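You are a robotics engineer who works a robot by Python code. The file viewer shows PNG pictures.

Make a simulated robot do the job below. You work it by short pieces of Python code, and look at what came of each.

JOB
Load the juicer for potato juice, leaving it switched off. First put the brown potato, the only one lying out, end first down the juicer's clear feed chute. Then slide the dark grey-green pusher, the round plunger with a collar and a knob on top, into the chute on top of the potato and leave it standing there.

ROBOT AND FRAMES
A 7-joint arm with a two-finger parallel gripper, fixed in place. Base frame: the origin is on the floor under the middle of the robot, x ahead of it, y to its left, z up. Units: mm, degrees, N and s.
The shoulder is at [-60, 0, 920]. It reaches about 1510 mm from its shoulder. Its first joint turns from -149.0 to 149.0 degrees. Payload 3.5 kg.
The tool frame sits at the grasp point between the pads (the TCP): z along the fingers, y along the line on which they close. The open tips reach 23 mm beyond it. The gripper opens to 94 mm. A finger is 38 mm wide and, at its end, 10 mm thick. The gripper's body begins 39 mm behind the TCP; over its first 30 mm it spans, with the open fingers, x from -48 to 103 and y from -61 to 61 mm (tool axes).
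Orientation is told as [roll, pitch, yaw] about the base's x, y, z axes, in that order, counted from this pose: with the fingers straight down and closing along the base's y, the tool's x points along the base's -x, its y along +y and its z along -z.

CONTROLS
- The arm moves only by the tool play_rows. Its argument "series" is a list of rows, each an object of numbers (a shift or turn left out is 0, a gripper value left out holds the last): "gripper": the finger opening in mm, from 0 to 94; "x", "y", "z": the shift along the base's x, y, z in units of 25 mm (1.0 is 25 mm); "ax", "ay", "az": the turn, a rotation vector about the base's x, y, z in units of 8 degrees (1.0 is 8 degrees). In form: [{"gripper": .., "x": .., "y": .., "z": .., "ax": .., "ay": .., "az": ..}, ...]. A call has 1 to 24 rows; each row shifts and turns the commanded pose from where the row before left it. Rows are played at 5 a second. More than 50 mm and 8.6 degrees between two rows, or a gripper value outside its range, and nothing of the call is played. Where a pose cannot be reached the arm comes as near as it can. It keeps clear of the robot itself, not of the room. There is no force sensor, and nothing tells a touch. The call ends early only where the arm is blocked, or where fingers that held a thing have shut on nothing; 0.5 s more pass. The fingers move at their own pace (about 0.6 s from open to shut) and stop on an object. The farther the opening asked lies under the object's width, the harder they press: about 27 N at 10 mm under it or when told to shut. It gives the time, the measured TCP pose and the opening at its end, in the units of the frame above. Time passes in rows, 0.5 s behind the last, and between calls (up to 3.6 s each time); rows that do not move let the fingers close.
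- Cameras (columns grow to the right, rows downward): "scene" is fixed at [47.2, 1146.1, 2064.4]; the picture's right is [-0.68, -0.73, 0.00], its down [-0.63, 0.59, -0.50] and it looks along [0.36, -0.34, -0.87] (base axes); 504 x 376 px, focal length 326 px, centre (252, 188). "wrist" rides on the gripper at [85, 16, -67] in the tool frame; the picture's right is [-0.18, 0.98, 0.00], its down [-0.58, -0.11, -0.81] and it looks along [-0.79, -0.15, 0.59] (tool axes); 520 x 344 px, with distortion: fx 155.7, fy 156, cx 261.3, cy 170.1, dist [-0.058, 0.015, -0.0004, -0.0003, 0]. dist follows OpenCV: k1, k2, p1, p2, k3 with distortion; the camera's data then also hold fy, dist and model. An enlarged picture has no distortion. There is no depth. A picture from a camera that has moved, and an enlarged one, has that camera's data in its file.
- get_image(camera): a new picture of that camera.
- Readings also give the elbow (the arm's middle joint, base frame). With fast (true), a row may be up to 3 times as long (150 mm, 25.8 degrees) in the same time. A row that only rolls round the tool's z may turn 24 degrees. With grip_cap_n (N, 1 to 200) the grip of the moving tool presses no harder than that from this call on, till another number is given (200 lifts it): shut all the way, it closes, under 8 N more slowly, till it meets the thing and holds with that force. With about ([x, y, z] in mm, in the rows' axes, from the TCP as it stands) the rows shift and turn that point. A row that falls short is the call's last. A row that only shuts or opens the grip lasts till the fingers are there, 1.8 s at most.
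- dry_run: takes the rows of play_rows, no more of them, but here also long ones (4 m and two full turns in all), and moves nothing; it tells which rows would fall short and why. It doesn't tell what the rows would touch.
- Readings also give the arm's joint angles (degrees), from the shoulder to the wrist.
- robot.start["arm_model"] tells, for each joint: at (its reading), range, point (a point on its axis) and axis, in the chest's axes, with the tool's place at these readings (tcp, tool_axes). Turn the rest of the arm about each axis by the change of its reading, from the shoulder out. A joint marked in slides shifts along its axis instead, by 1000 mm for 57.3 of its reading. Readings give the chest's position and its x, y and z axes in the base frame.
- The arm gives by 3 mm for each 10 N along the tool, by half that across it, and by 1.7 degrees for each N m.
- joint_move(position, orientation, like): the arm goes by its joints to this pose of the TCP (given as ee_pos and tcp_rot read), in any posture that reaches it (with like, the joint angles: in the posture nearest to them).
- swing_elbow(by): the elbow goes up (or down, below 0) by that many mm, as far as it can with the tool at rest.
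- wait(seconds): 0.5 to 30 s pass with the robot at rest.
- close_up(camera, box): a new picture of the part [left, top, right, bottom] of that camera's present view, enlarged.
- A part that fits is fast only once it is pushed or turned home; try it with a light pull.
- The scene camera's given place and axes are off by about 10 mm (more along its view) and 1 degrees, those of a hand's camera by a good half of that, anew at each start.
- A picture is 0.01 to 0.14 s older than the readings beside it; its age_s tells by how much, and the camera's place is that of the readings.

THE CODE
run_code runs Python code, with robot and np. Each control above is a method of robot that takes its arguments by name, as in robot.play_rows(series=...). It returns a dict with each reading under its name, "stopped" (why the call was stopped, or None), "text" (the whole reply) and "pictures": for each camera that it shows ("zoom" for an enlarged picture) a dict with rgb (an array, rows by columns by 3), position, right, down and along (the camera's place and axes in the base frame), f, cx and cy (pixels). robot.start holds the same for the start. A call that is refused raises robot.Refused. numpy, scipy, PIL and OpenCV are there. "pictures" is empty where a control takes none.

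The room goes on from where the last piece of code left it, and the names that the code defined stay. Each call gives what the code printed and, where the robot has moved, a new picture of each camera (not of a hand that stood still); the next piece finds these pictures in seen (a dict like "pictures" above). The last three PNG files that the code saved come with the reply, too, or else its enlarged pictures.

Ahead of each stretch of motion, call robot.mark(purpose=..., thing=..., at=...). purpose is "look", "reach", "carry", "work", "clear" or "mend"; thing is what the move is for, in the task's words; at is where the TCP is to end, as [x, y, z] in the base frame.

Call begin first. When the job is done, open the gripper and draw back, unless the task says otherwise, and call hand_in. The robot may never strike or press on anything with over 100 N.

Request:
begin()

```text
The code runs in /workdir/runs/start0.
clock: 0.0
ee_pos: [974.2, 65.0, 1071.1]
tcp_rot: [0.0, 0.0, 0.0]
gripper_width: 93.8
joint angles: [-3.6, 107.4, 13.6, 17.7, 0.0, -107.4, 3.6]
elbow: [879.8, 57.8, 1216.4]
chest position: [-60.5, 0.7, 919.7]
chest axes: [[1.0, 0.0, 0.0001], [0.0, 1.0, -0.0003], [-0.0001, 0.0003, 1.0]]
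at 0 s; pictures: scene, wrist
```

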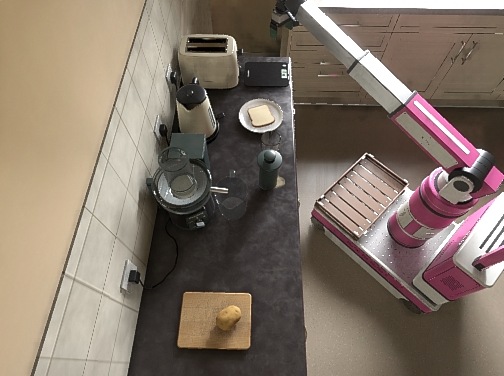

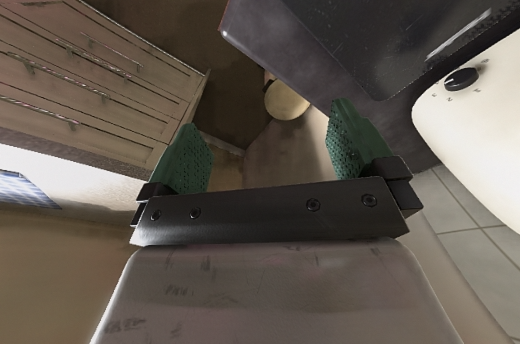

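```python
from PIL import Image
import json
print({k:v for k,v in robot.start.items() if k not in('pictures',)})
for k,p in robot.start['pictures'].items():
    print(k,{a:b for a,b in p.items() if a!='rgb'})
def zoom(cam,box,name):
    r=robot.close_up(camera=cam,box=box)
    p=r['pictures']['zoom']
    Image.fromarray(p['rgb']).save(name)
    print(name,p['rgb'].shape,{a:b for a,b in p.items() if a!='rgb'})
    return p
zj=zoom('scene',[135,125,255,245],'zj.png')
zp=zoom('scene',[235,135,305,205],'zp.png')
zo=zoom('scene',[170,280,260,360],'zo.png')
```

```text
{'stopped': None, 'text': 'clock: 0.0\nee_pos: [974.2, 65.0, 1071.1]\ntcp_rot: [0.0, 0.0, 0.0]\ngripper_width: 93.8\njoint angles: [-3.6, 107.4, 13.6, 17.7, 0.0, -107.4, 3.6]\nelbow: [879.8, 57.8, 1216.4]\nchest position: [-60.5, 0.7, 919.7]\nchest axes: [[1.0, 0.0, 0.0001], [0.0, 1.0, -0.0003], [-0.0001, 0.0003, 1.0]]', 'clock': 0.0, 'ee_pos': [974.2, 65.0, 1071.1], 'tcp_rot': [0.0, 0.0, 0.0], 'gripper_width': 93.8, 'joint angles': [-3.6, 107.4, 13.6, 17.7, 0.0, -107.4, 3.6], 'elbow': [879.8, 57.8, 1216.4], 'chest position': [-60.5, 0.7, 919.7], 'chest axes': [[1.0, 0.0, 0.0001], [0.0, 1.0, -0.0003], [-0.0001, 0.0003, 1.0]], 'arm_model': {'at': [-3.61, 107.38, 13.62, 17.66, -0.01, -107.38, 3.61], 'range': [[-147.0, 147.0], [38.0, 138.0], [0.0, 23.0], [0.0, 23.0], [-164.0, 164.0], [-115.0, 115.0], [-172.0, 172.0]], 'point': [[0.0, -0.2, -129.1], [0.1, -0.3, 0.9], [626.5, 39.1, 197.4], [939.1, 58.8, 295.4], [939.1, 58.8, 295.4], [1034.3, 64.8, 325.3], [1034.3, 64.8, 260.3]], 'axis': [[-0.0001, 0.0003, -1.0], [0.0629, -0.998, -0.0003], [0.9525, 0.0599, 0.2987], [0.9525, 0.0599, 0.2987], [0.9525, 0.0599, 0.2987], [0.0629, -0.998, -0.0002], [0.0, 0.0002, -1.0]], 'slides': [False, False, True, True, False, False, False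], 'tcp': [1034.3, 64.8, 153.3], 'tool_axes': [[-1.0, 0.0001, 0.0], [0.0001, 1.0, 0.0002], [0.0, 0.0002, -1.0]]}}
scene {'position': array([  47.2, 1146.1, 2064.4]), 'right': array([-0.6845, -0.729 ,  0.    ]), 'down': array([-0.6313,  0.5927, -0.5002]), 'along': array([ 0.3646, -0.3424, -0.8659]), 'f': 326.5, 'cx': 252.0, 'cy': 188.0, 'age_s': 0.093}
wrist {'position': array([ 888.3,   81.4, 1138.9]), 'right': array([ 1.840e-01,  9.829e-01, -7.000e-04]), 'down': array([ 0.581 , -0.1082,  0.8067]), 'along': array([ 0.7929, -0.1488, -0.5909]), 'f': 155.7, 'cx': 261.3, 'cy': 170.1, 'fy': 156.0, 'dist': array([-0.058 ,  0.015 , -0.0004, -0.0003,  0.    ]), 'model': 'radial', 'age_s': 0.046}
zj.png (376, 504, 3) {'position': array([  47.2, 1146.1, 2064.4]), 'right': array([-0.6845, -0.729 ,  0.    ]), 'down': array([-0.6313,  0.5927, -0.5002]), 'along': array([ 0.3646, -0.3424, -0.8659]), 'f': 1023.1, 'cx': 430.6, 'cy': 197.4, 'age_s': 0.093}
zp.png (376, 504, 3) {'position': array([  47.2, 1146.1, 2064.4]), 'right': array([-0.6845, -0.729 ,  0.    ]), 'down': array([-0.6313,  0.5927, -0.5002]), 'along': array([ 0.3646, -0.3424, -0.8659]), 'f': 1753.9, 'cx': 155.3, 'cy': 284.7, 'age_s': 0.093}
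zo.png (376, 504, 3) {'position': array([  47.2, 1146.1, 2064.4]), 'right': array([-0.6845, -0.729 ,  0.    ]), 'down': array([-0.6313,  0.5927, -0.5002]), 'along': array([ 0.3646, -0.3424, -0.8659]), 'f': 1534.7, 'cx': 425.9, 'cy': -432.4, 'age_s': 0.093}
at 0 s; pictures: zj.png, zp.png, zo.png
```

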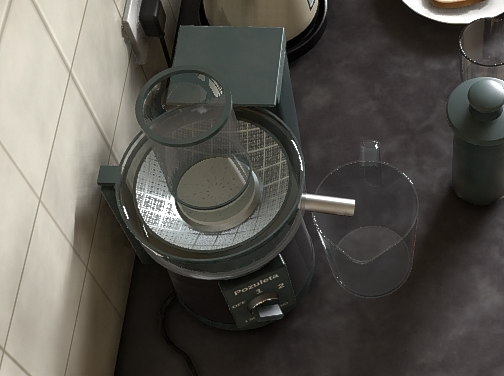

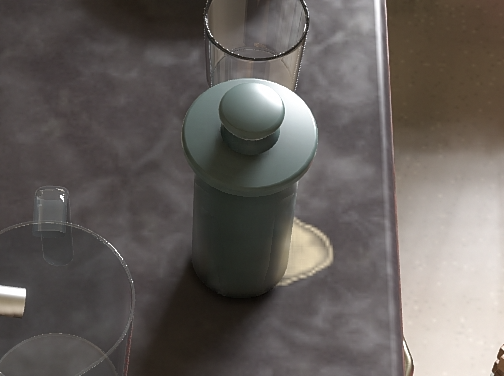

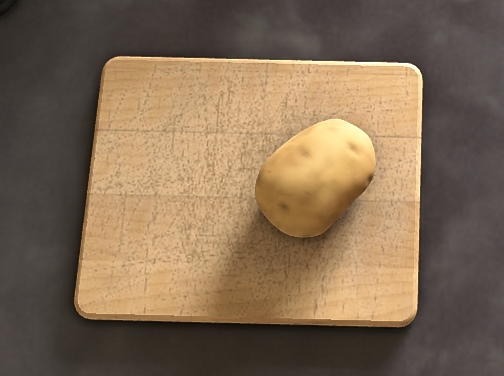

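```python
import cv2
S=robot.start['pictures']['scene']; W0=robot.start['pictures']['wrist']
def ray(p,u,v):
    x=(u-p['cx'])/p['f']; y=(v-p['cy'])/p.get('fy',p['f'])
    if 'dist' in p and p['dist'] is not None:
        K=np.array([[p['f'],0,p['cx']],[0,p['fy'],p['cy']],[0,0,1.]])
        q=cv2.undistortPointsIter(np.array([[[u,v]]],float),K,np.array(p['dist']),None,None,(3,100,1e-9))[0,0]; x,y=q
    d=p['along']+x*p['right']+y*p['down']; return np.array(p['position'],float),d/np.linalg.norm(d)
def onz(p,u,v,z):
    o,d=ray(p,u,v); return o+d*(z-o[2])/d[2]
def proj(p,P):
    P=np.atleast_2d(P)-p['position']
    c=np.stack([P@p['right'],P@p['down'],P@p['along']],1)
    x=c[:,0]/c[:,2]; y=c[:,1]/c[:,2]
    if 'dist' in p and p['dist'] is not None:
        k1,k2,p1,p2,k3=p['dist']; r2=x*x+y*y; s=1+k1*r2+k2*r2*r2+k3*r2**3
        x,y=x*s+2*p1*x*y+p2*(r2+2*x*x), y*s+p1*(r2+2*y*y)+2*p2*x*y
    return np.stack([p['cx']+p['f']*x,p['cy']+p.get('fy',p['f'])*y],1)
def tri(*obs):
    A=np.zeros((3,3));b=np.zeros(3);R=[ray(*o) for o in obs]
    for o,d in R:
        M=np.eye(3)-np.outer(d,d);A+=M;b+=M@o
    X=np.linalg.solve(A,b); return X,[float(np.linalg.norm(np.cross(X-o,d))) for o,d in R]
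def big(p,name,s=2):
    im=Image.fromarray(p['rgb']); im.resize((im.width*s,im.height*s),Image.LANCZOS).save(name)
za=zoom('scene',[225,35,305,100],'za.png')
big(za,'za.png')
big(W0,'w0.png');big(S,'s0.png',3)
```

```text
za.png (376, 504, 3) {'position': array([  47.2, 1146.1, 2064.4]), 'right': array([-0.6845, -0.729 ,  0.    ]), 'down': array([-0.6313,  0.5927, -0.5002]), 'along': array([ 0.3646, -0.3424, -0.8659]), 'f': 1888.9, 'cx': 176.8, 'cy': 885.0, 'age_s': 0.093}
at 0 s; pictures: za.png, w0.png, s0.png
```

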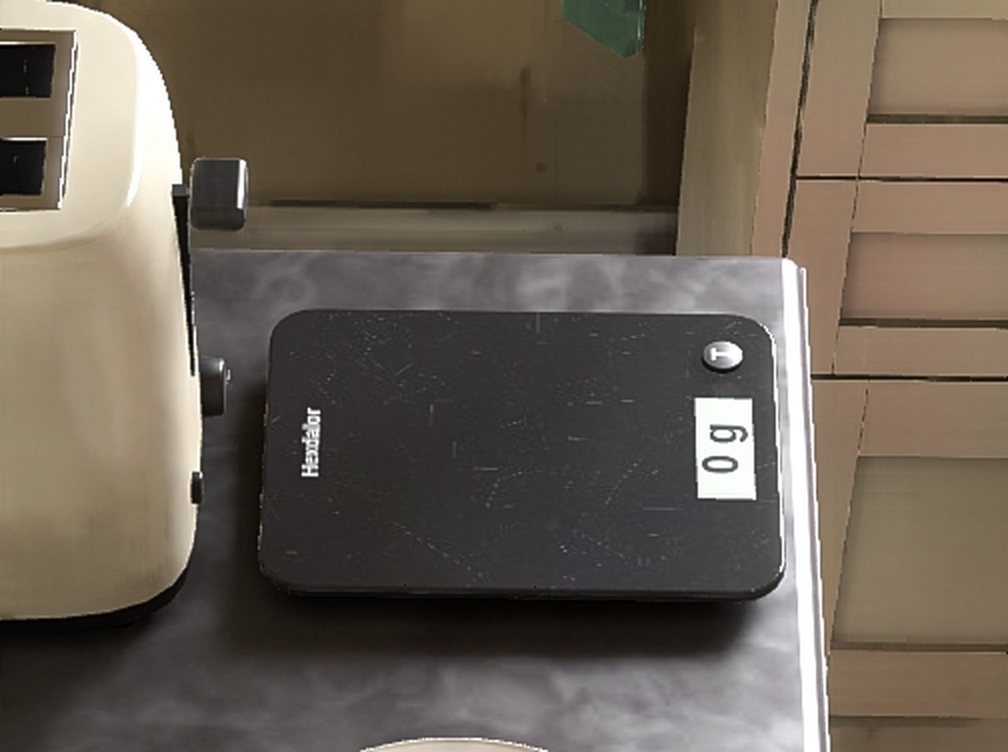

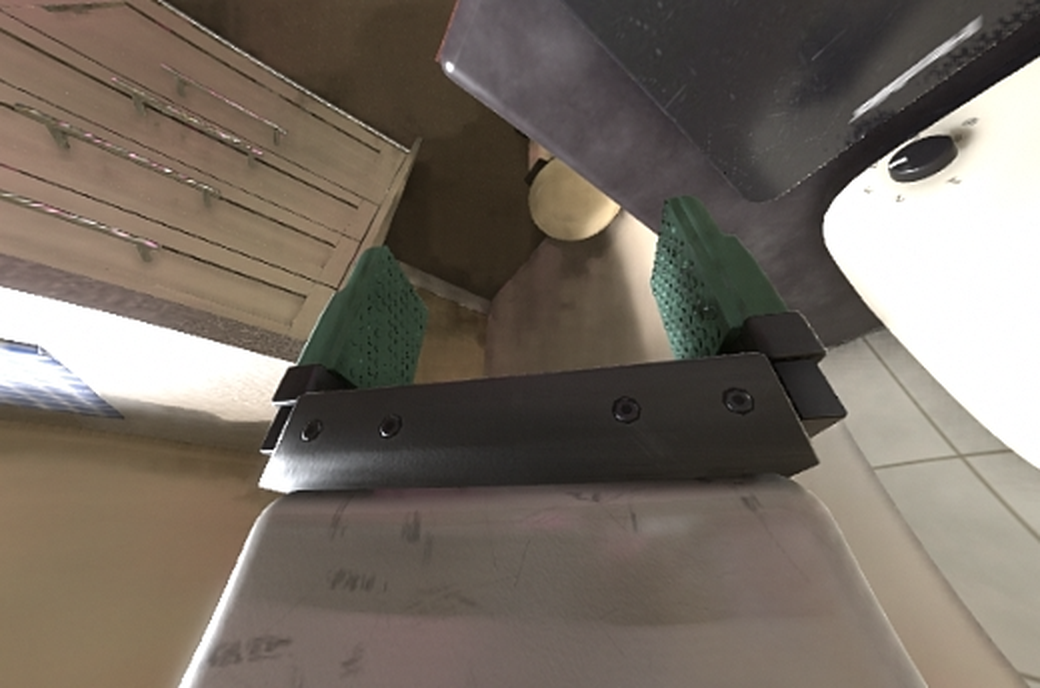

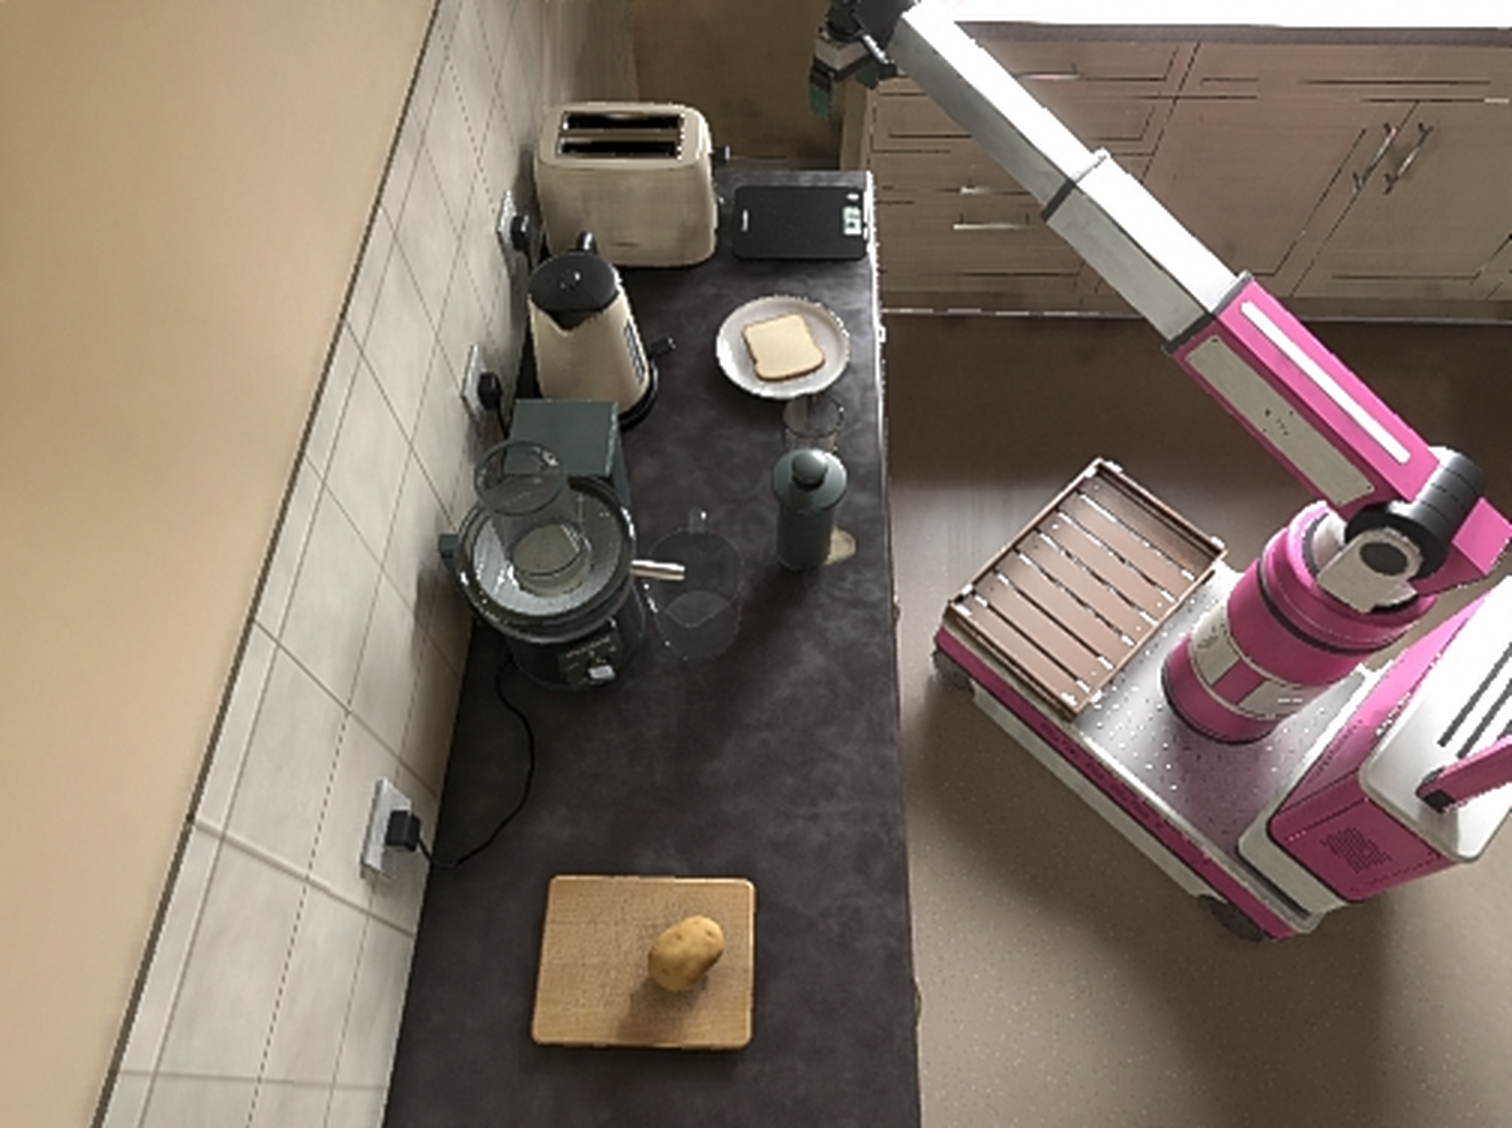

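```python
print('corner',tri((za,793/2,263/2),(W0,449/2,67/2)))
print('logo r end',tri((za,313/2,408/2),(W0,856/2,116/2)))
print('logo H',tri((za,311/2,477/2),(W0,980/2,22/2)))
print('knob',tri((za,226/2,385/2),(W0,922/2,156/2)))
print('finger', proj(S,[[974.2,65+47+5,1071-23],[974.2,65-47,1071-23]]), proj(za,[[974.2,65+52,1071-23]])*2)
print('shoulder',proj(S,[-60,0,920])*3)
for z in (850,900,930):
    print(z)
    for n,(p,u,v) in dict(potato=(zo,315,178),pushbase=(zp,240,258),jbase=(zj,240,270),edge1=(S,872/3,175/3),edge2=(S,918/3,1120/3),wall1=(S,385/3,1120/3),wall2=(S,470/3,660/3)).items():
        print('  ',n,onz(p,u,v,z).round())
```

```text
corner (array([923.00886905,  49.5754954 , 969.02062751]), [8.699316154124322, 8.699316154124233])
logo r end (array([996.9693322 , 259.3059986 , 949.64281969]), [19.45417195249991, 19.45417195249975])
logo H (array([968.12244057, 286.85638728, 949.20470753]), [18.779290634063344, 18.77929063406297])
knob (array([1016.84639443,  293.16563608,  967.51580246]), [18.997186084682717, 18.997186084682607])
finger [[276.0506431   45.22110722]
 [290.22998269  36.2964282 ]] [[631.88030479 117.96293675]]
shoulder [[1418.25499505  535.44495205]]
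850
   potato [ 233. 1085.  850.]
   pushbase [530. 599. 850.]
   jbase [650. 924. 850.]
   edge1 [1020.  -63.  850.]
   edge2 [ -66. 1012.  850.]
   wall1 [ 328. 1431.  850.]
   wall2 [ 714. 1051.  850.]
900
   potato [ 225. 1087.  900.]
   pushbase [510. 622. 900.]
   jbase [625. 934. 900.]
   edge1 [980. -13. 900.]
   edge2 [ -61. 1018.  900.]
   wall1 [ 316. 1420.  900.]
   wall2 [ 687. 1055.  900.]
930
   potato [ 221. 1089.  930.]
   pushbase [498. 635. 930.]
   jbase [610. 939. 930.]
   edge1 [955.  17. 930.]
   edge2 [ -58. 1021.  930.]
   wall1 [ 309. 1413.  930.]
   wall2 [ 670. 1058.  930.]
at 0 s; pictures: none, as the robot has not moved
```

```python
zg=zoom('scene',[250,0,330,60],'zg.png');big(zg,'zg.png')
zc=zoom('scene',[138,140,222,203],'zc.png');big(zc,'zc.png')
zf=zoom('wrist',[120,60,440,260],'zf.png');big(zf,'zf.png')
```

```text
zg.png (376, 504, 3) {'position': array([  47.2, 1146.1, 2064.4]), 'right': array([-0.6845, -0.729 ,  0.    ]), 'down': array([-0.6313,  0.5927, -0.5002]), 'along': array([ 0.3646, -0.3424, -0.8659]), 'f': 2046.3, 'cx': 13.9, 'cy': 1178.1, 'age_s': 0.093}
zc.png (376, 504, 3) {'position': array([  47.2, 1146.1, 2064.4]), 'right': array([-0.6845, -0.729 ,  0.    ]), 'down': array([-0.6313,  0.5927, -0.5002]), 'along': array([ 0.3646, -0.3424, -0.8659]), 'f': 1948.8, 'cx': 681.7, 'cy': 286.5, 'age_s': 0.093}
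zf.png (347, 520, 3) {'position': array([ 888.3,   81.4, 1138.9]), 'right': array([ 1.840e-01,  9.829e-01, -7.000e-04]), 'down': array([ 0.581 , -0.1082,  0.8067]), 'along': array([ 0.7929, -0.1488, -0.5909]), 'f': 239.2, 'cx': 228.6, 'cy': 189.3, 'age_s': 0.046}
at 0 s; pictures: zg.png, zc.png, zf.png
```

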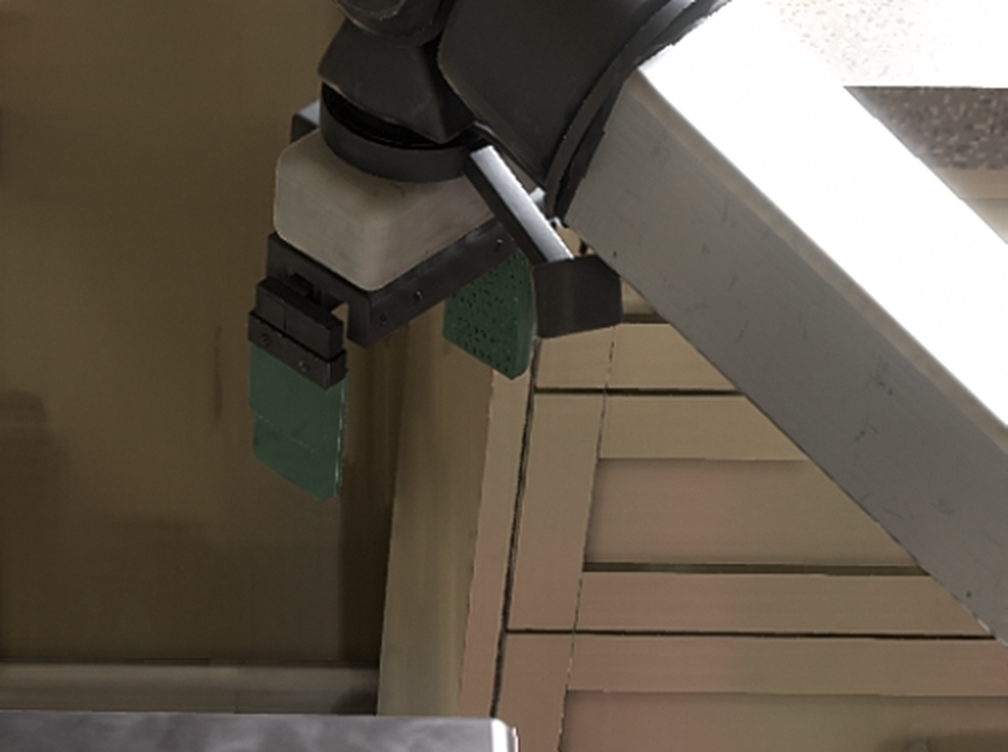

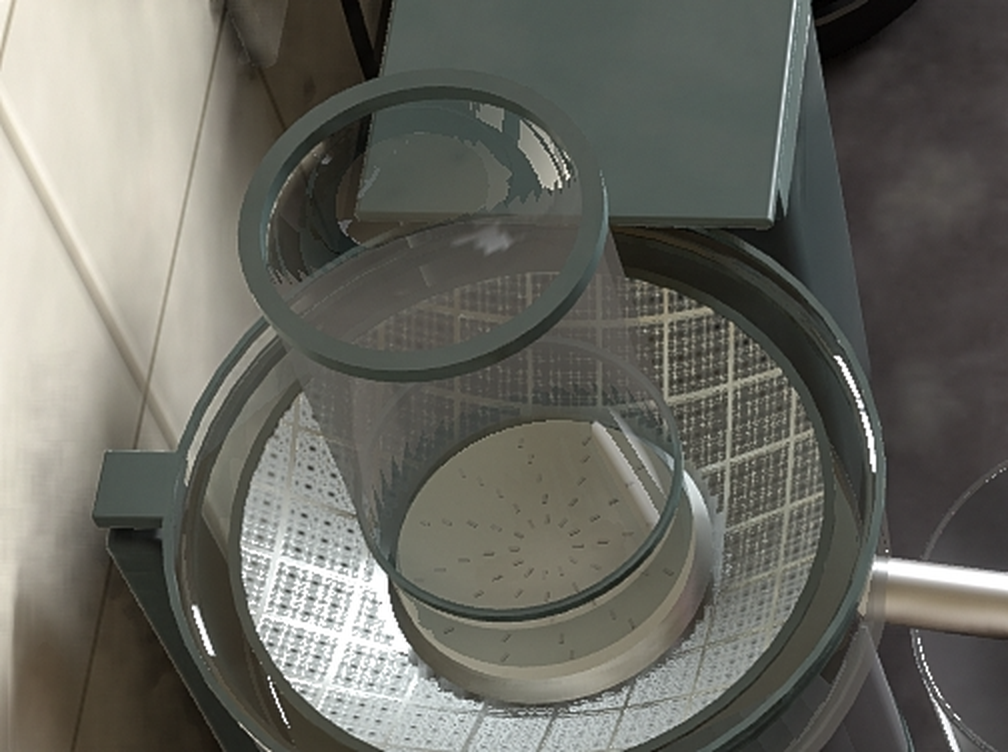

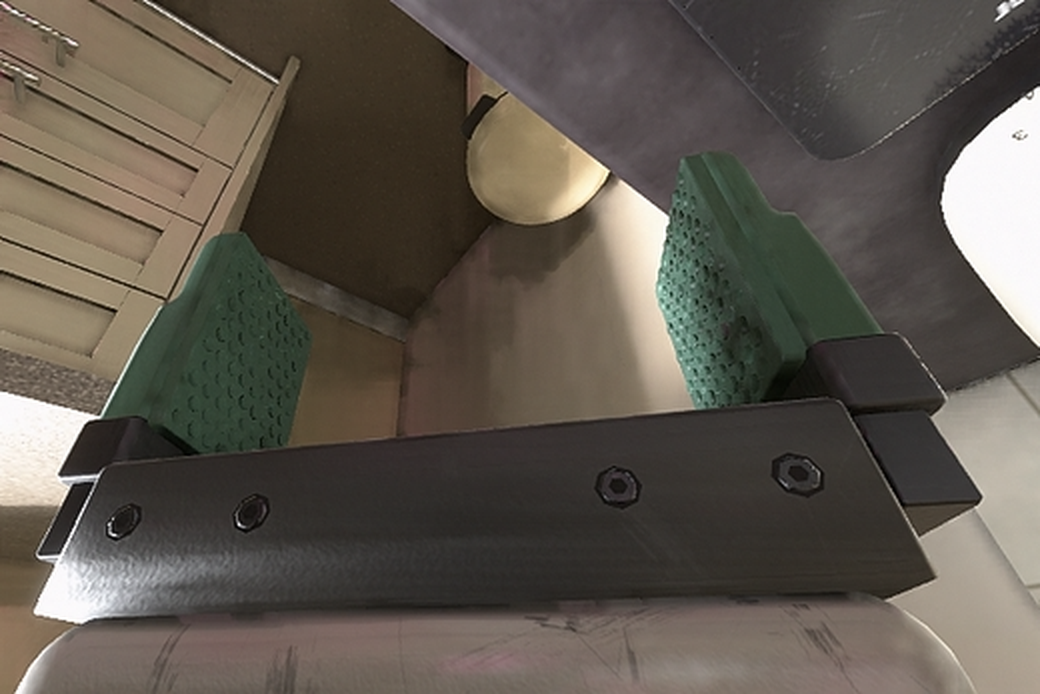

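```python
from scipy.spatial.transform import Rotation as Ro
from scipy.optimize import least_squares
R0=np.diag([-1.,1,-1])
def Rtool(rpy): return Ro.from_euler('xyz',rpy,degrees=True).as_matrix()@R0
def rpy_of(R): return Ro.from_matrix(R@R0).as_euler('xyz',degrees=True)
def is_scene(p): return np.linalg.norm(p['position']-S['position'])<1
cal=np.zeros(12)
def fix(p,c=None):
    c=cal if c is None else c
    d=c[:6] if is_scene(p) else c[6:12]
    C=np.stack([p['right'],p['down'],p['along']],1)
    U,_,V=np.linalg.svd(C);C=U@V
    q=dict(p); q['position']=p['position']+C@d[:3]
    C2=C@Ro.from_rotvec(np.radians(d[3:])).as_matrix()
    q['right'],q['down'],q['along']=C2.T
    return q
T0=np.array(robot.start['ee_pos'])
def tp(T,R,v): return np.array(T)+R@np.array(v,float)
# known points: (pic,u,v,X,sigma mm)
known=[(zg,254/2,458/2,tp(T0,R0,[-18,56.5,22.5]),1.5),(zg,333/2,500/2,tp(T0,R0,[18,56.5,22.5]),1.5),
(zg,443/2,338/2,tp(T0,R0,[-18,-47,22.5]),1.5),(zg,513/2,379/2,tp(T0,R0,[18,-47,22.5]),1.5),
(zf,683/2,156/2,tp(T0,R0,[18,47,22.5]),1.5),(zf,656/2,290/2,tp(T0,R0,[-18,47,22.5]),1.5),
(zf,243/2,233/2,tp(T0,R0,[18,-47,22.5]),1.5),(zf,311/2,335/2,tp(T0,R0,[-18,-47,22.5]),1.5)]
tracks={'corner':[(za,793/2,263/2,3),(W0,449/2,67/2,3)],
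'logor':[(za,313/2,408/2,2),(W0,856/2,116/2,2)],'logoH':[(za,311/2,477/2,2),(W0,980/2,22/2,2)],
'sc1':[(zg,383/2,319/2,1),(zf,797/2,474/2,1)],'sc2':[(zg,419/2,296/2,1),(zf,618/2,486/2,1)],'sc3':[(zg,500/2,243/2,1),(zf,251/2,512/2,1)]}
def rres(p,u,v,X,c):
    q=fix(p,c);o,d=ray(q,u,v);e=(X-o)-d*((X-o)@d)
    a=np.cross(d,q['down']);a/=np.linalg.norm(a);b=np.cross(d,a)
    return np.array([e@a,e@b])
def BA(extra=None):
    global cal
    names=list(tracks)
    X0=[tri(*[(fix(p),u,v) for p,u,v,s in tracks[n]])[0] for n in names]
    def f(x):
        c=x[:12];r=[c/np.array([7,7,14,.7,.7,.7,4,4,6,.4,.4,.4])]
        for p,u,v,X,s in known:r.append(rres(p,u,v,X,c)/s)
        for i,n in enumerate(names):
            for p,u,v,s in tracks[n]:r.append(rres(p,u,v,x[12+3*i:15+3*i],c)/s)
        if extra: r.append(extra(c))
        return np.concatenate(r)
    s=least_squares(f,np.concatenate([cal]+X0))
    cal=s.x[:12].copy();cov=np.linalg.inv(s.jac.T@s.jac);sd=np.sqrt(np.diag(cov))
    print('cal',cal.round(2),'\nsd',sd[:12].round(2),'rms',np.sqrt(np.mean(s.fun**2)).round(2))
    out={}
    for i,n in enumerate(names):
        out[n]=s.x[12+3*i:15+3*i];print(n,out[n].round(1),sd[12+3*i:15+3*i].round(1),[np.linalg.norm(rres(p,u,v,out[n],cal)).round(1) for p,u,v,_ in tracks[n]])
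    print([rres(p,u,v,X,cal).round(1) for p,u,v,X,_ in known])
    return out
np.set_printoptions(suppress=True,linewidth=160)
pts=BA()
```

```text
cal [ 0.27  2.83  7.76 -0.86  0.22  0.48 -1.55  6.52  7.82 -0.13 -0.05  0.09] 
sd [ 6.51  6.51 12.13  0.26  0.27  0.39  1.12  0.96  1.57  0.37  0.37  0.33] rms 0.5
corner [936.   25.8 906.1] [3.4 3.9 6.5] [np.float64(1.2), np.float64(1.2)]
logor [997.2 262.  928.4] [2.5 2.3 2.9] [np.float64(0.2), np.float64(0.2)]
logoH [967.4 291.3 928.3] [2.4 2.5 2.8] [np.float64(0.3), np.float64(0.3)]
sc1 [ 950.2  104.4 1118. ] [1.6 1.2 1.4] [np.float64(0.1), np.float64(0.1)]
sc2 [ 949.6   86.1 1118.4] [1.8 1.2 1.5] [np.float64(0.2), np.float64(0.2)]
sc3 [ 951.5   40.9 1117.4] [3.5 3.2 2.5] [np.float64(0.2), np.float64(0.2)]
[array([-1.7,  0.6]), array([ 2.5, -0.2]), array([-1.1,  0.3]), array([-0.2, -0.2]), array([ 0.4, -0.4]), array([ 0.3, -0.1]), array([-0.5,  0.2]), array([-0.5, -0.1])]
at 0 s; pictures: none, as the robot has not moved
```

```python
zp2=zoom('scene',[228,138,312,201],'zp2.png');big(zp2,'zp2.png',3)
zb=zoom('scene',[145,180,229,243],'zb.png')
zb2=dict(zb);zb2['rgb']=(255*(zb['rgb']/255.)**0.6).astype(np.uint8);big(zb2,'zb.png',2)
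zo2=zoom('scene',[186,286,270,349],'zo2.png');big(zo2,'zo2.png',2)
```

```text
zp2.png (376, 504, 3) {'position': array([  47.2, 1146.1, 2064.4]), 'right': array([-0.6845, -0.729 ,  0.    ]), 'down': array([-0.6313,  0.5927, -0.5002]), 'along': array([ 0.3646, -0.3424, -0.8659]), 'f': 1948.8, 'cx': 144.6, 'cy': 298.4, 'age_s': 0.093}
zb.png (376, 504, 3) {'position': array([  47.2, 1146.1, 2064.4]), 'right': array([-0.6845, -0.729 ,  0.    ]), 'down': array([-0.6313,  0.5927, -0.5002]), 'along': array([ 0.3646, -0.3424, -0.8659]), 'f': 1948.8, 'cx': 639.9, 'cy': 47.7, 'age_s': 0.093}
zo2.png (376, 504, 3) {'position': array([  47.2, 1146.1, 2064.4]), 'right': array([-0.6845, -0.729 ,  0.    ]), 'down': array([-0.6313,  0.5927, -0.5002]), 'along': array([ 0.3646, -0.3424, -0.8659]), 'f': 1948.8, 'cx': 395.2, 'cy': -584.9, 'age_s': 0.093}
at 0 s; pictures: zp2.png, zb.png, zo2.png
```

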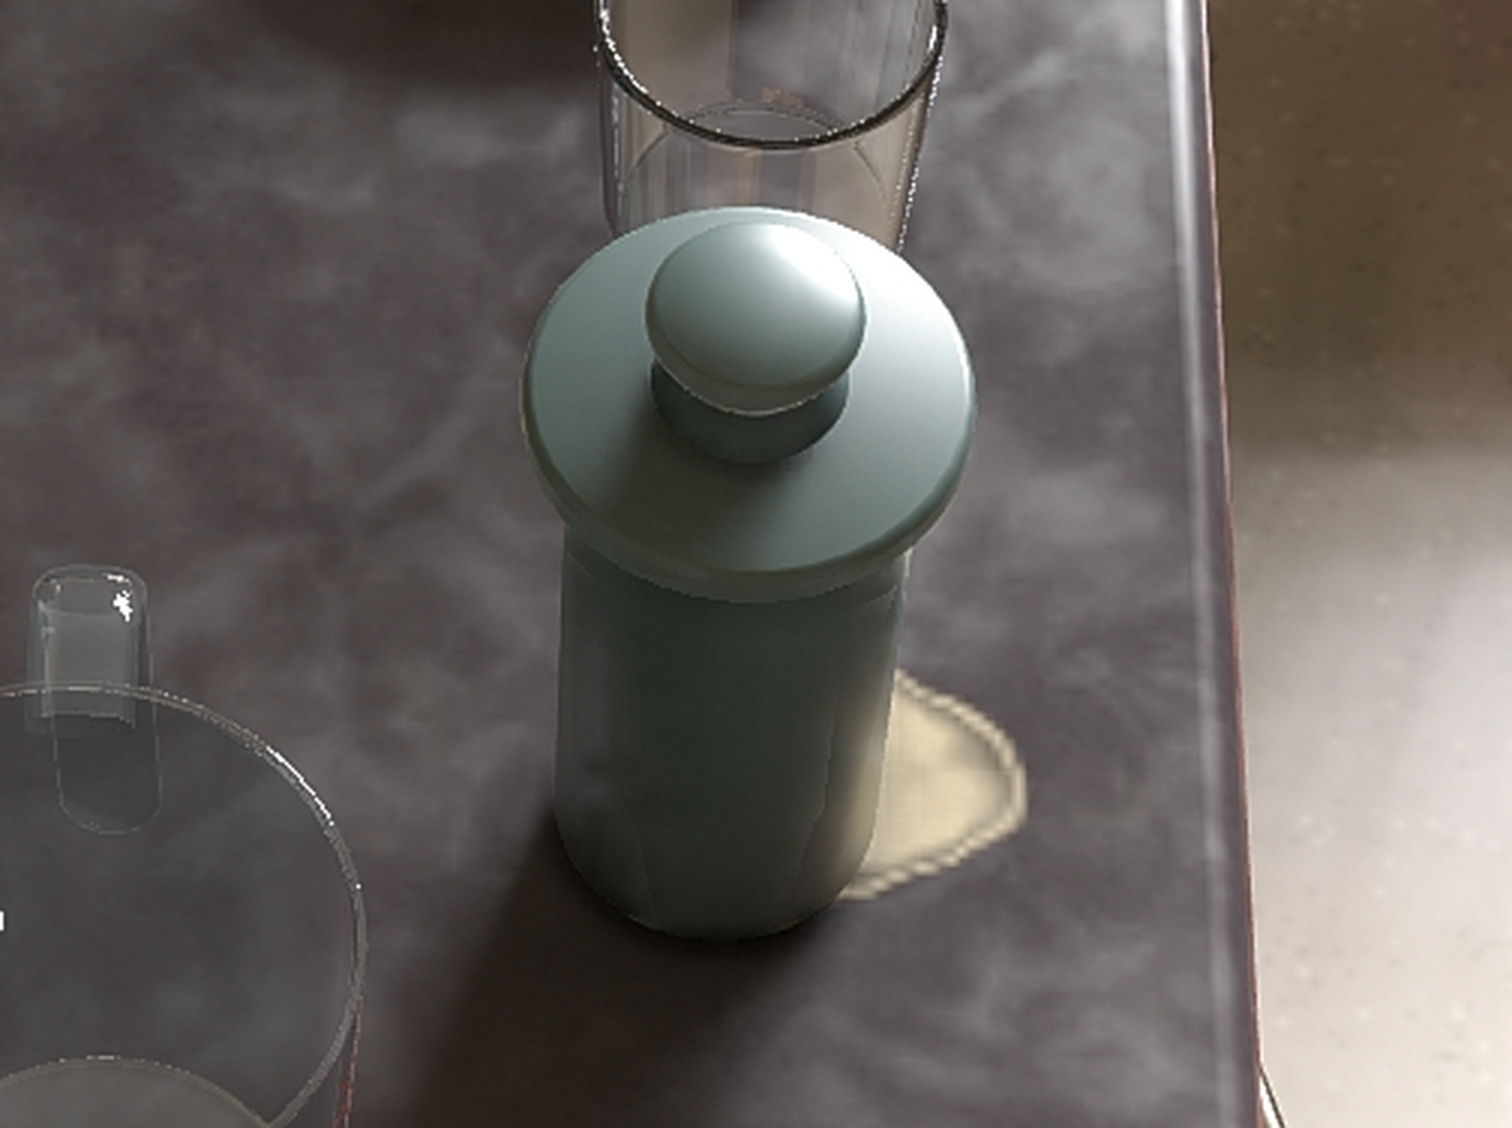

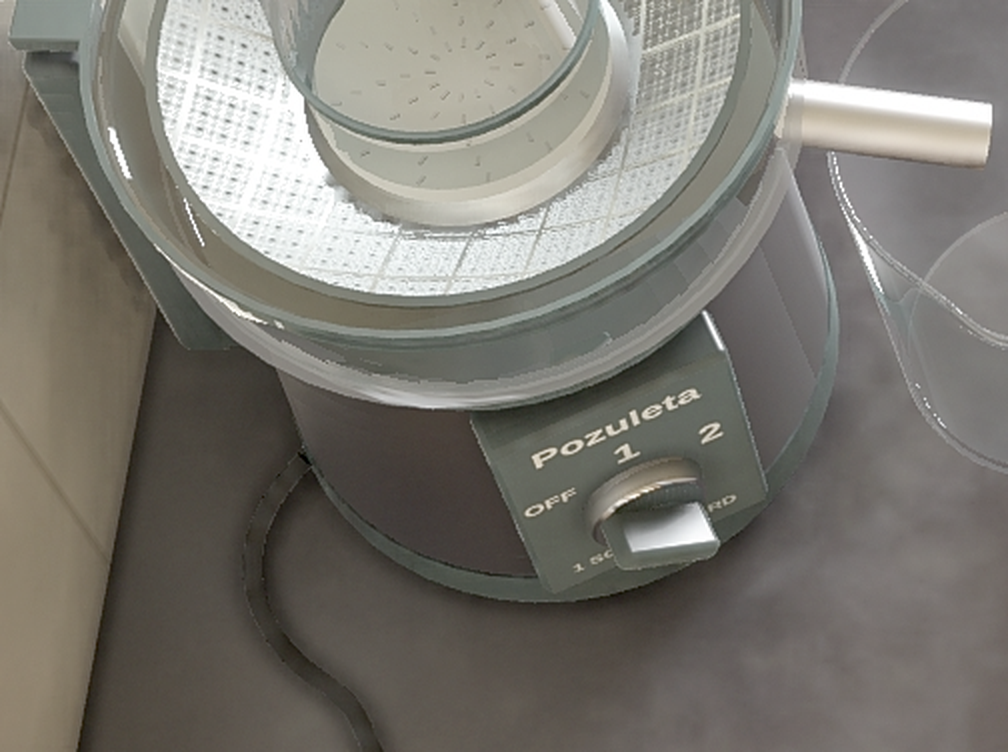

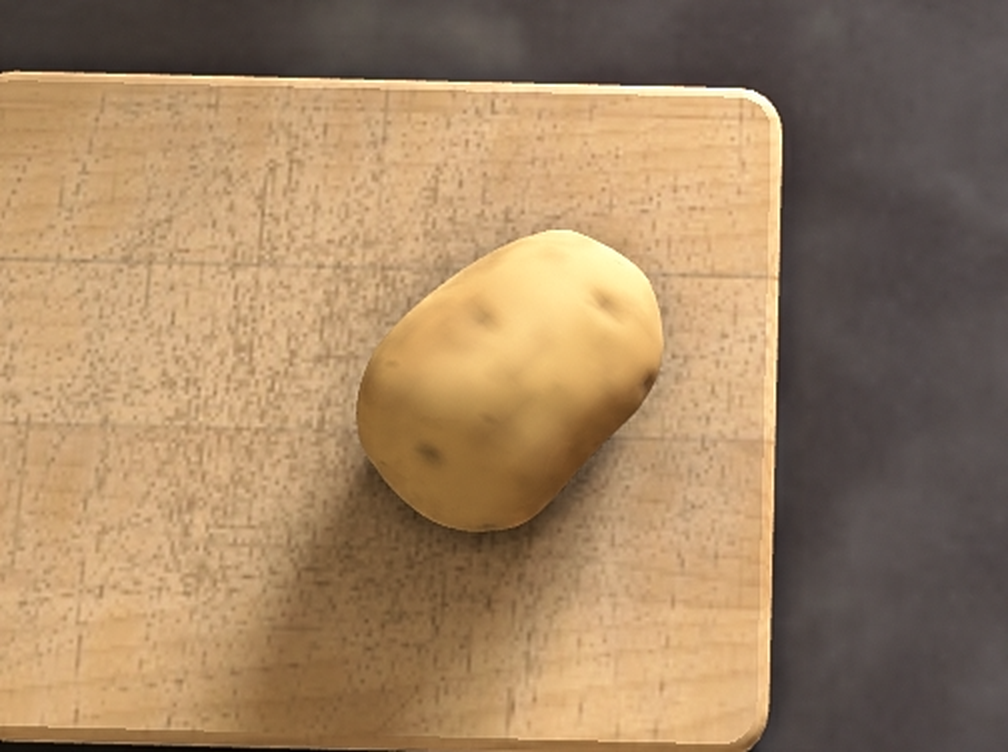

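```python
def circ(p,uv,z,s=1):
    P=np.array([onz(fix(p),u/s,v/s,z)[:2] for u,v in uv])
    A=np.c_[2*P,np.ones(len(P))];x=np.linalg.lstsq(A,(P**2).sum(1),rcond=None)[0]
    r=np.sqrt(x[2]+x[0]**2+x[1]**2);return np.array([x[0],x[1],z,r,np.std(np.linalg.norm(P-x[:2],axis=1))])
ZC=905
jb=[(316,478),(360,540),(440,585),(540,602),(620,592),(760,522),(815,440),(840,340)]
print('juicer base',circ(zb,jb,ZC+4,2).round(1))
rim_out=[(238,245),(265,158),(340,92),(440,68),(540,95),(601,190),(570,285),(490,349),(395,370),(300,346),(255,300)]
rim_in=[(260,240),(285,165),(350,107),(440,87),(525,110),(582,195),(555,272),(480,333),(395,351),(310,328)]
for z in (1200,1230,1260,1290,1320):print('rim',circ(zc,rim_out,z,2).round(1),circ(zc,rim_in,z,2).round(1))
pb=[(556,820),(580,878),(640,924),(715,940),(790,926),(850,882),(876,830)]
print('push base',circ(zp2,pb,ZC+2,3).round(1))
col=[(523,390),(560,290),(650,225),(750,207),(850,228),(940,295),(976,395),(935,500),(850,560),(750,578),(650,560),(560,495)]
kn=[(646,315),(680,250),(757,223),(835,252),(866,315),(835,375),(757,400),(680,375)]
for z in (1040,1060,1080,1100,1120):print('collar',circ(zp2,col,z,3).round(1),'knob',circ(zp2,kn,z,3).round(1))
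po=[(357,410),(368,365),(400,320),(450,278),(505,246),(560,229),(600,241),(640,270),(660,310),(663,355),(650,392),(620,428),(575,475),(530,520),(485,533),(440,525),(400,497),(368,457)]
P=np.array([onz(fix(zo2),u/2,v/2,948)[:2] for u,v in po]);print(cv2.fitEllipse(P.astype(np.float32)),cv2.minAreaRect(P.astype(np.float32)))
print('board',[onz(fix(zo),u,v,922).round() for u,v in[(103,56),(424,63),(417,325),(73,317)]])
print('wall',onz(fix(zb),78/2,750/2,ZC).round(),onz(fix(S),385/3,1125/3,ZC).round())
```

```text
juicer base [603.6 935.6 909.   89.1   0.7]
rim [ 645.1  921.1 1200.    48.     0.4] [ 644.8  921.1 1200.    42.2    0.4]
rim [ 624.2  928.9 1230.    46.3    0.3] [ 623.9  928.9 1230.    40.7    0.4]
rim [ 603.3  936.7 1260.    44.6    0.3] [ 603.   936.8 1260.    39.2    0.4]
rim [ 582.3  944.6 1290.    43.     0.3] [ 582.1  944.6 1290.    37.7    0.4]
rim [ 561.4  952.4 1320.    41.3    0.3] [ 561.2  952.4 1320.    36.3    0.4]
push base [485.9 638.7 907.   37.    0.2]
collar [ 500.1  622.4 1040.    47.     0.4] knob [ 513.   607.1 1040.    22.8    0.3]
collar [ 491.2  632.6 1060.    46.1    0.4] knob [ 503.9  617.7 1060.    22.4    0.3]
collar [ 482.3  642.9 1080.    45.2    0.4] knob [ 494.7  628.3 1080.    21.9    0.3]
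collar [ 473.4  653.2 1100.    44.2    0.4] knob [ 485.6  638.9 1100.    21.5    0.3]
collar [ 464.6  663.5 1120.    43.3    0.4] knob [ 476.4  649.5 1120.    21.     0.3]
((205.43197631835938, 1098.5037841796875), (63.81383514404297, 87.6702651977539), 174.0668487548828) ((206.35401916503906, 1097.1572265625), (83.99242401123047, 61.024532318115234), 89.82230377197266)
board [array([ 376., 1154.,  922.]), array([213., 990., 922.]), array([  94., 1110.,  922.]), array([ 256., 1272.,  922.])]
wall [ 602. 1130.  905.] [ 301. 1428.  905.]
at 0 s; pictures: none, as the robot has not moved
```

```python
from scipy.spatial.transform import RotationSpline, Slerp
from scipy.interpolate import PchipInterpolator, CubicSpline
def Ryt(yaw,tilt): # tilt>0: fingers lean outward along azimuth yaw
    return Ro.from_euler('z',yaw,degrees=True).as_matrix()@Ro.from_euler('y',-tilt,degrees=True).as_matrix()@R0
cur=[T0.copy(),R0.copy()]
def plan(wps,start=None,v=40,w=7,grip=None,ease=True):
    st=start or cur
    P=np.array([st[0]]+[np.array(a,float) for a,b in wps]);Rs=Ro.from_matrix([st[1]]+[b for a,b in wps])
    seg=[max(np.linalg.norm(P[i+1]-P[i])/v,np.degrees((Rs[i+1]*Rs[i].inv()).magnitude())/w,1e-3) for i in range(len(P)-1)]
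    t=np.r_[0,np.cumsum(seg)];fp=PchipInterpolator(t,P);fr=Slerp(t,Rs)
    n=max(1,int(np.ceil(t[-1])))
    while True:
        k=np.ones(n)
        if ease and n>=4:k[0]=k[-1]=.4;k[1]=k[-2]=.8
        s=np.clip(np.r_[0,np.cumsum(k)]/k.sum()*t[-1],0,t[-1]);p=fp(s);r=fr(s)
        dp=np.diff(p,axis=0);dr=np.degrees((r[1:]*r[:-1].inv()).as_rotvec())
        if np.linalg.norm(dp,axis=1).max()<=min(49,v*1.2) and np.linalg.norm(dr,axis=1).max()<=min(8.5,w*1.2):break
        n+=1
    rows=[dict(x=a[0]/25,y=a[1]/25,z=a[2]/25,ax=b[0]/8,ay=b[1]/8,az=b[2]/8) for a,b in zip(dp,dr)]
    rows=[{k:float(x) for k,x in r_.items()} for r_ in rows]
    if grip is not None: rows[0]['gripper']=grip
    return rows,[P[-1],Rs[-1].as_matrix()]
log=[]
def go(wps,**kw):
    global cur,last
    rows,end=plan(wps,**kw)
    for i in range(0,len(rows),24):
        last=robot.play_rows(series=rows[i:i+24])
        if last['stopped']:break
    cur=end;log.append((end,last))
    print(len(rows),'rows; aim',end[0].round(1),rpy_of(end[1]).round(1));print(last['text'])
    if last['stopped']:
        print('STOPPED',last['stopped']);cur=[np.array(last['ee_pos']),Rtool(last['tcp_rot'])]
    return last
def wcam(T,R):
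    q=dict(W0);M=R@R0.T
    q['position']=np.array(T)+M@(W0['position']-T0)
    for k in('right','down','along'):q[k]=M@W0[k]
    return fix(q)
objs=np.array([[603,936,1260],[486,639,1100],[486,639,905],[206,1098,948]])
for T,y,t in [((600,500,1200),50,12),((560,540,1200),55,12),((520,590,1200),60,12),((362,829,1180),72,6),((300,920,1150),78,2),((206,1108,1050),87,-10)]:
    print(T,proj(wcam(T,Ryt(y,t)),objs).round().tolist())
w1=[((850,190,1170),Ryt(15,4)),((560,540,1205),Ryt(55,12))]
rows,e=plan(w1);print(len(rows),robot.dry_run(series=rows)['text'])
lid=[(163,530),(200,390),(300,270),(520,213),(740,255),(850,350),(886,470),(850,610),(740,730)]
for z in(1130,1150,1170):print(circ(zc,lid,z,2).round(1))
```

```text
(600, 500, 1200) [[409.0, 235.0], [438.0, 63.0], [371.0, -14.0], [746.0, 9.0]]
(560, 540, 1200) [[367.0, 238.0], [372.0, 79.0], [330.0, 1.0], [549.0, 77.0]]
(520, 590, 1200) [[329.0, 240.0], [314.0, 77.0], [291.0, -0.0], [477.0, 99.0]]
(362, 829, 1180) [[164.0, 274.0], [-5220.0, -3387.0], [-0.0, -213.0], [371.0, 114.0]]
(300, 920, 1150) [[-33.0, 340.0], [622997.0, 346563.0], [-4492.0, -5206.0], [335.0, 120.0]]
(206, 1108, 1050) [[6292.0, -858.0], [609.0, 411.0], [141452.0, 150625.0], [263.0, 90.0]]
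17 would fall short: row 3, 4, 5, 6, 7, 8, 9, 10, 11, 12, 13, 14, 15, 16 (row 3: the arm would meet the robot's body; short by 40.0 mm and 3.0 degrees; no clear posture reaches the last pose from here; it does with the tool turned by [-8.0, -12.0, -3.0] degrees about the base axes)
[ 599.5  939.6 1130.    98.8    2.2]
[ 587.6  944.  1150.    96.7    2.2]
[ 575.7  948.5 1170.    94.6    2.1]
at 0 s; pictures: scene, wrist
```

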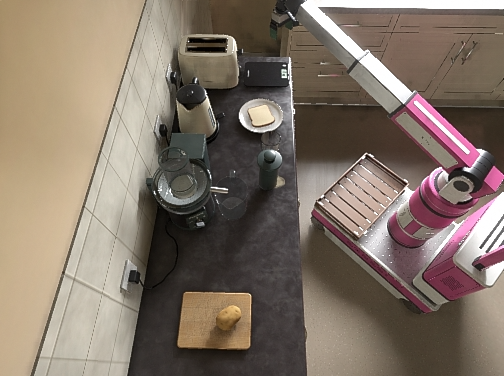

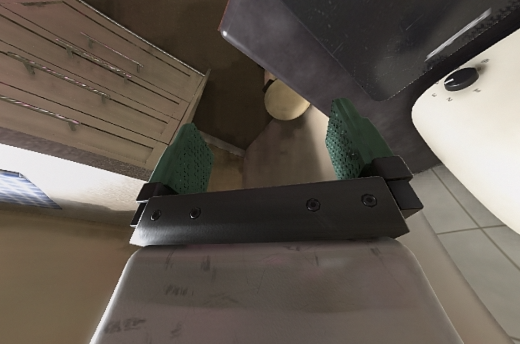

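```python
SH=np.array([-60.4,0.4,920.6])
def ik(T,R):
    Wc=np.array(T)-172*R[:,2]-SH;L=np.linalg.norm(Wc);a=Wc/L
    return dict(az=round(np.degrees(np.arctan2(a[1],a[0])),1),el=round(np.degrees(np.arcsin(a[2])),1),L=round(L),bend=round(np.degrees(np.arccos(a@R[:,2])),1))
def dry(wps,start=None):
    st=start or cur;rows=[]
    for T,R in wps:
        d=(np.array(T)-st[0])/25;r=np.degrees(Ro.from_matrix(R@st[1].T).as_rotvec())/8
        rows.append(dict(zip(['x','y','z','ax','ay','az'],map(float,np.r_[d,r]))));st=[np.array(T,float),R]
    return robot.dry_run(series=rows)['text']
pre=[((850,190,1170),Ryt(15,14)),((600,520,1200),Ryt(45,22))]
print([ik(*w) for w in pre],dry(pre))
for t in(0,-4,-6,-8):
    w=pre+[((300,900,1150),Ryt(75,12)),((206,1108,955),Ryt(87,t))];print(t,ik(*w[-1]),dry(w))
for t in(14,17,20,25):
    w=pre+[((603,936,1475),Ryt(55,t))];print(t,ik(*w[-1]),dry(w))
w=pre+[((603,936,1290),Ryt(55,88))];print(ik(*w[-1]),dry(w))
for T,y,t in [((640,450,1200),40,22),((600,520,1200),45,22),((560,560,1200),50,22),((520,620,1200),55,20),((400,800,1180),68,15),((362,850,1170),72,13),((206,1100,1030),87,2)]:
    print(T,proj(wcam(T,Ryt(y,t)),objs).round().tolist())
```

```text
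[{'az': np.float64(11.6), 'el': np.float64(25.1), 'L': 981, 'bend': np.float64(101.1)}, {'az': np.float64(37.6), 'el': np.float64(29.5), 'L': 892, 'bend': np.float64(97.6)}] every row is in reach
0 {'az': np.float64(76.5), 'el': np.float64(10.3), 'L': 1158, 'bend': np.float64(100.3)} every row is in reach
-4 {'az': np.float64(76.6), 'el': np.float64(10.1), 'L': 1169, 'bend': np.float64(104.1)} every row is in reach
-6 {'az': np.float64(76.6), 'el': np.float64(10.1), 'L': 1175, 'bend': np.float64(106.0)} every row is in reach
-8 {'az': np.float64(76.7), 'el': np.float64(10.0), 'L': 1181, 'bend': np.float64(107.9)} every row is in reach
14 {'az': np.float64(54.6), 'el': np.float64(33.1), 'L': 1320, 'bend': np.float64(109.1)} would fall short: row 3 (row 3: the arm would meet the robot's body; short by 37.0 mm and 1.0 degrees; no clear posture reaches the last pose from here; it does with the tool turned by [25.0, -17.0, 0.0] degrees about the base axes)
17 {'az': np.float64(54.6), 'el': np.float64(33.2), 'L': 1311, 'bend': np.float64(106.2)} every row is in reach
20 {'az': np.float64(54.6), 'el': np.float64(33.3), 'L': 1303, 'bend': np.float64(103.3)} every row is in reach
25 {'az': np.float64(54.6), 'el': np.float64(33.5), 'L': 1288, 'bend': np.float64(98.5)} every row is in reach
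{'az': np.float64(54.6), 'el': np.float64(21.1), 'L': 1045, 'bend': np.float64(23.1)} every row is in reach
(640, 450, 1200) [[478.0, 205.0], [848.0, -162.0], [597.0, -319.0], [21418.0, -8709.0]]
(600, 520, 1200) [[417.0, 209.0], [487.0, -8.0], [417.0, -169.0], [2444.0, -787.0]]
(560, 560, 1200) [[373.0, 212.0], [383.0, 33.0], [339.0, -98.0], [804.0, -73.0]]
(520, 620, 1200) [[334.0, 220.0], [301.0, 33.0], [278.0, -82.0], [554.0, 34.0]]
(400, 800, 1180) [[210.0, 252.0], [-2574.0, -1768.0], [-101.0, -450.0], [402.0, 86.0]]
(362, 850, 1170) [[158.0, 267.0], [-11251831.0, -6204127.0], [-1513.0, -2225.0], [375.0, 94.0]]
(206, 1100, 1030) [[10256.0, -3304.0], [482.0, 266.0], [1273.0, 1036.0], [262.0, 88.0]]
at 0 s; pictures: scene, wrist
```

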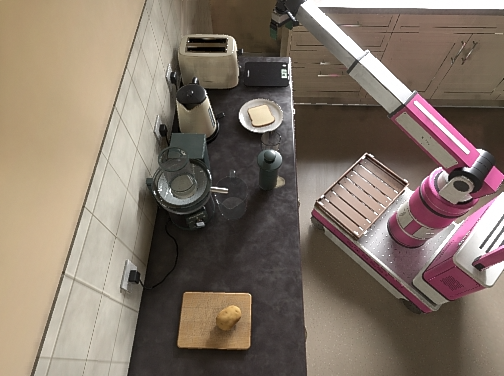

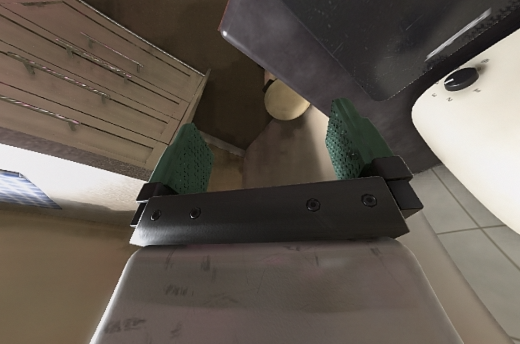

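```python
w1=[((850,195,1160),Ryt(12,11)),((545,585,1195),Ryt(36,19))]
print([ik(*w) for w in w1],proj(wcam(*w1[-1]),objs).round().tolist())
rows,e=plan(w1);d=robot.dry_run(series=rows)['text'];print(d)
if 'every row' in d:
    robot.mark(purpose='reach',thing='brown potato',at=[206,1108,955])
    go(w1)
```

```text
[{'az': np.float64(12.1), 'el': np.float64(24.4), 'L': 987, 'bend': np.float64(103.4)}, {'az': np.float64(44.6), 'el': np.float64(29.1), 'L': 899, 'bend': np.float64(100.3)}] [[415.0, 221.0], [360.0, 10.0], [316.0, -112.0], [16432.0, -8125.0]]
every row is in reach
18 rows; aim [ 545.  585. 1195.] [  0. -19.  36.]
clock: 4.8
ee_pos: [543.1, 584.3, 1195.8]
tcp_rot: [-0.1, -18.9, 35.8]
gripper_width: 93.8
joint angles: [-44.6, 119.2, 8.5, 12.0, -2.8, -100.5, 7.8]
elbow: [435.9, 487.6, 1311.0]
joints allow a turn about the tool's z of: [160.0, -180.0]
chest position: [-61.6, 0.6, 918.7]
chest axes: [[1.0, 0.0001, 0.0004], [-0.0001, 1.0, -0.0011], [-0.0004, 0.0011, 1.0]]
at 5 s; pictures: scene, wrist
```

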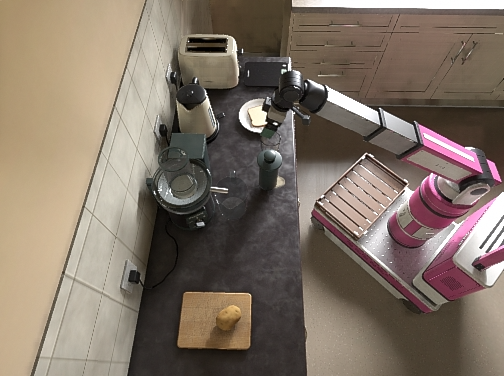

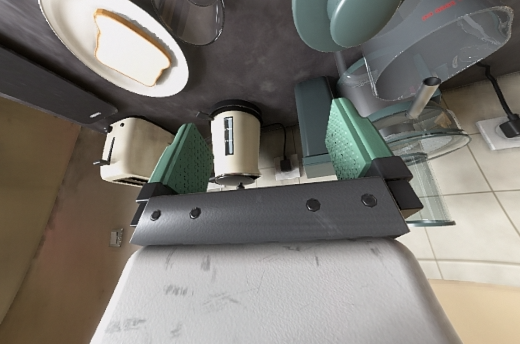

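```python
W1=seen['wrist'];S1=seen['scene'];r=robot.get_image(camera='wrist');print(r['text'])
T1=np.array(r.get('ee_pos',last['ee_pos']));R1=Rtool(r.get('tcp_rot',last['tcp_rot']))
print(R1.T@(W1['position']-T1),R0.T@(W0['position']-T0))
zg1=zoom('scene',[235,85,319,148],'zg1.png');big(zg1,'zg1.png')
w1p=zoom('wrist',[280,0,410,86],'w1p.png');big(w1p,'w1p.png')
w1c=zoom('wrist',[390,160,500,240],'w1c.png');big(w1c,'w1c.png')
```

```text
taken
[ 85.60938553  15.59363289 -66.33250879] [ 85.9  16.4 -67.8]
zg1.png (376, 504, 3) {'position': array([  47.2, 1146.1, 2064.4]), 'right': array([-0.6845, -0.729 ,  0.    ]), 'down': array([-0.6313,  0.5927, -0.5002]), 'along': array([ 0.3646, -0.3424, -0.8659]), 'f': 1948.8, 'cx': 102.8, 'cy': 614.7, 'age_s': 0.065}
w1p.png (347, 520, 3) {'position': array([ 450.8,  537.1, 1230.8]), 'right': array([-0.4341,  0.8989,  0.0589]), 'down': array([0.2984, 0.0818, 0.9509]), 'along': array([ 0.85  ,  0.4304, -0.3037]), 'f': 573.7, 'cx': -65.3, 'cy': 660.8, 'age_s': 0.05}
w1c.png (347, 520, 3) {'position': array([ 450.8,  537.1, 1230.8]), 'right': array([-0.4341,  0.8989,  0.0589]), 'down': array([0.2984, 0.0818, 0.9509]), 'along': array([ 0.85  ,  0.4304, -0.3037]), 'f': 637.3, 'cx': -527.6, 'cy': 43.3, 'age_s': 0.05}
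at 5 s; pictures: zg1.png, w1p.png, w1c.png
```

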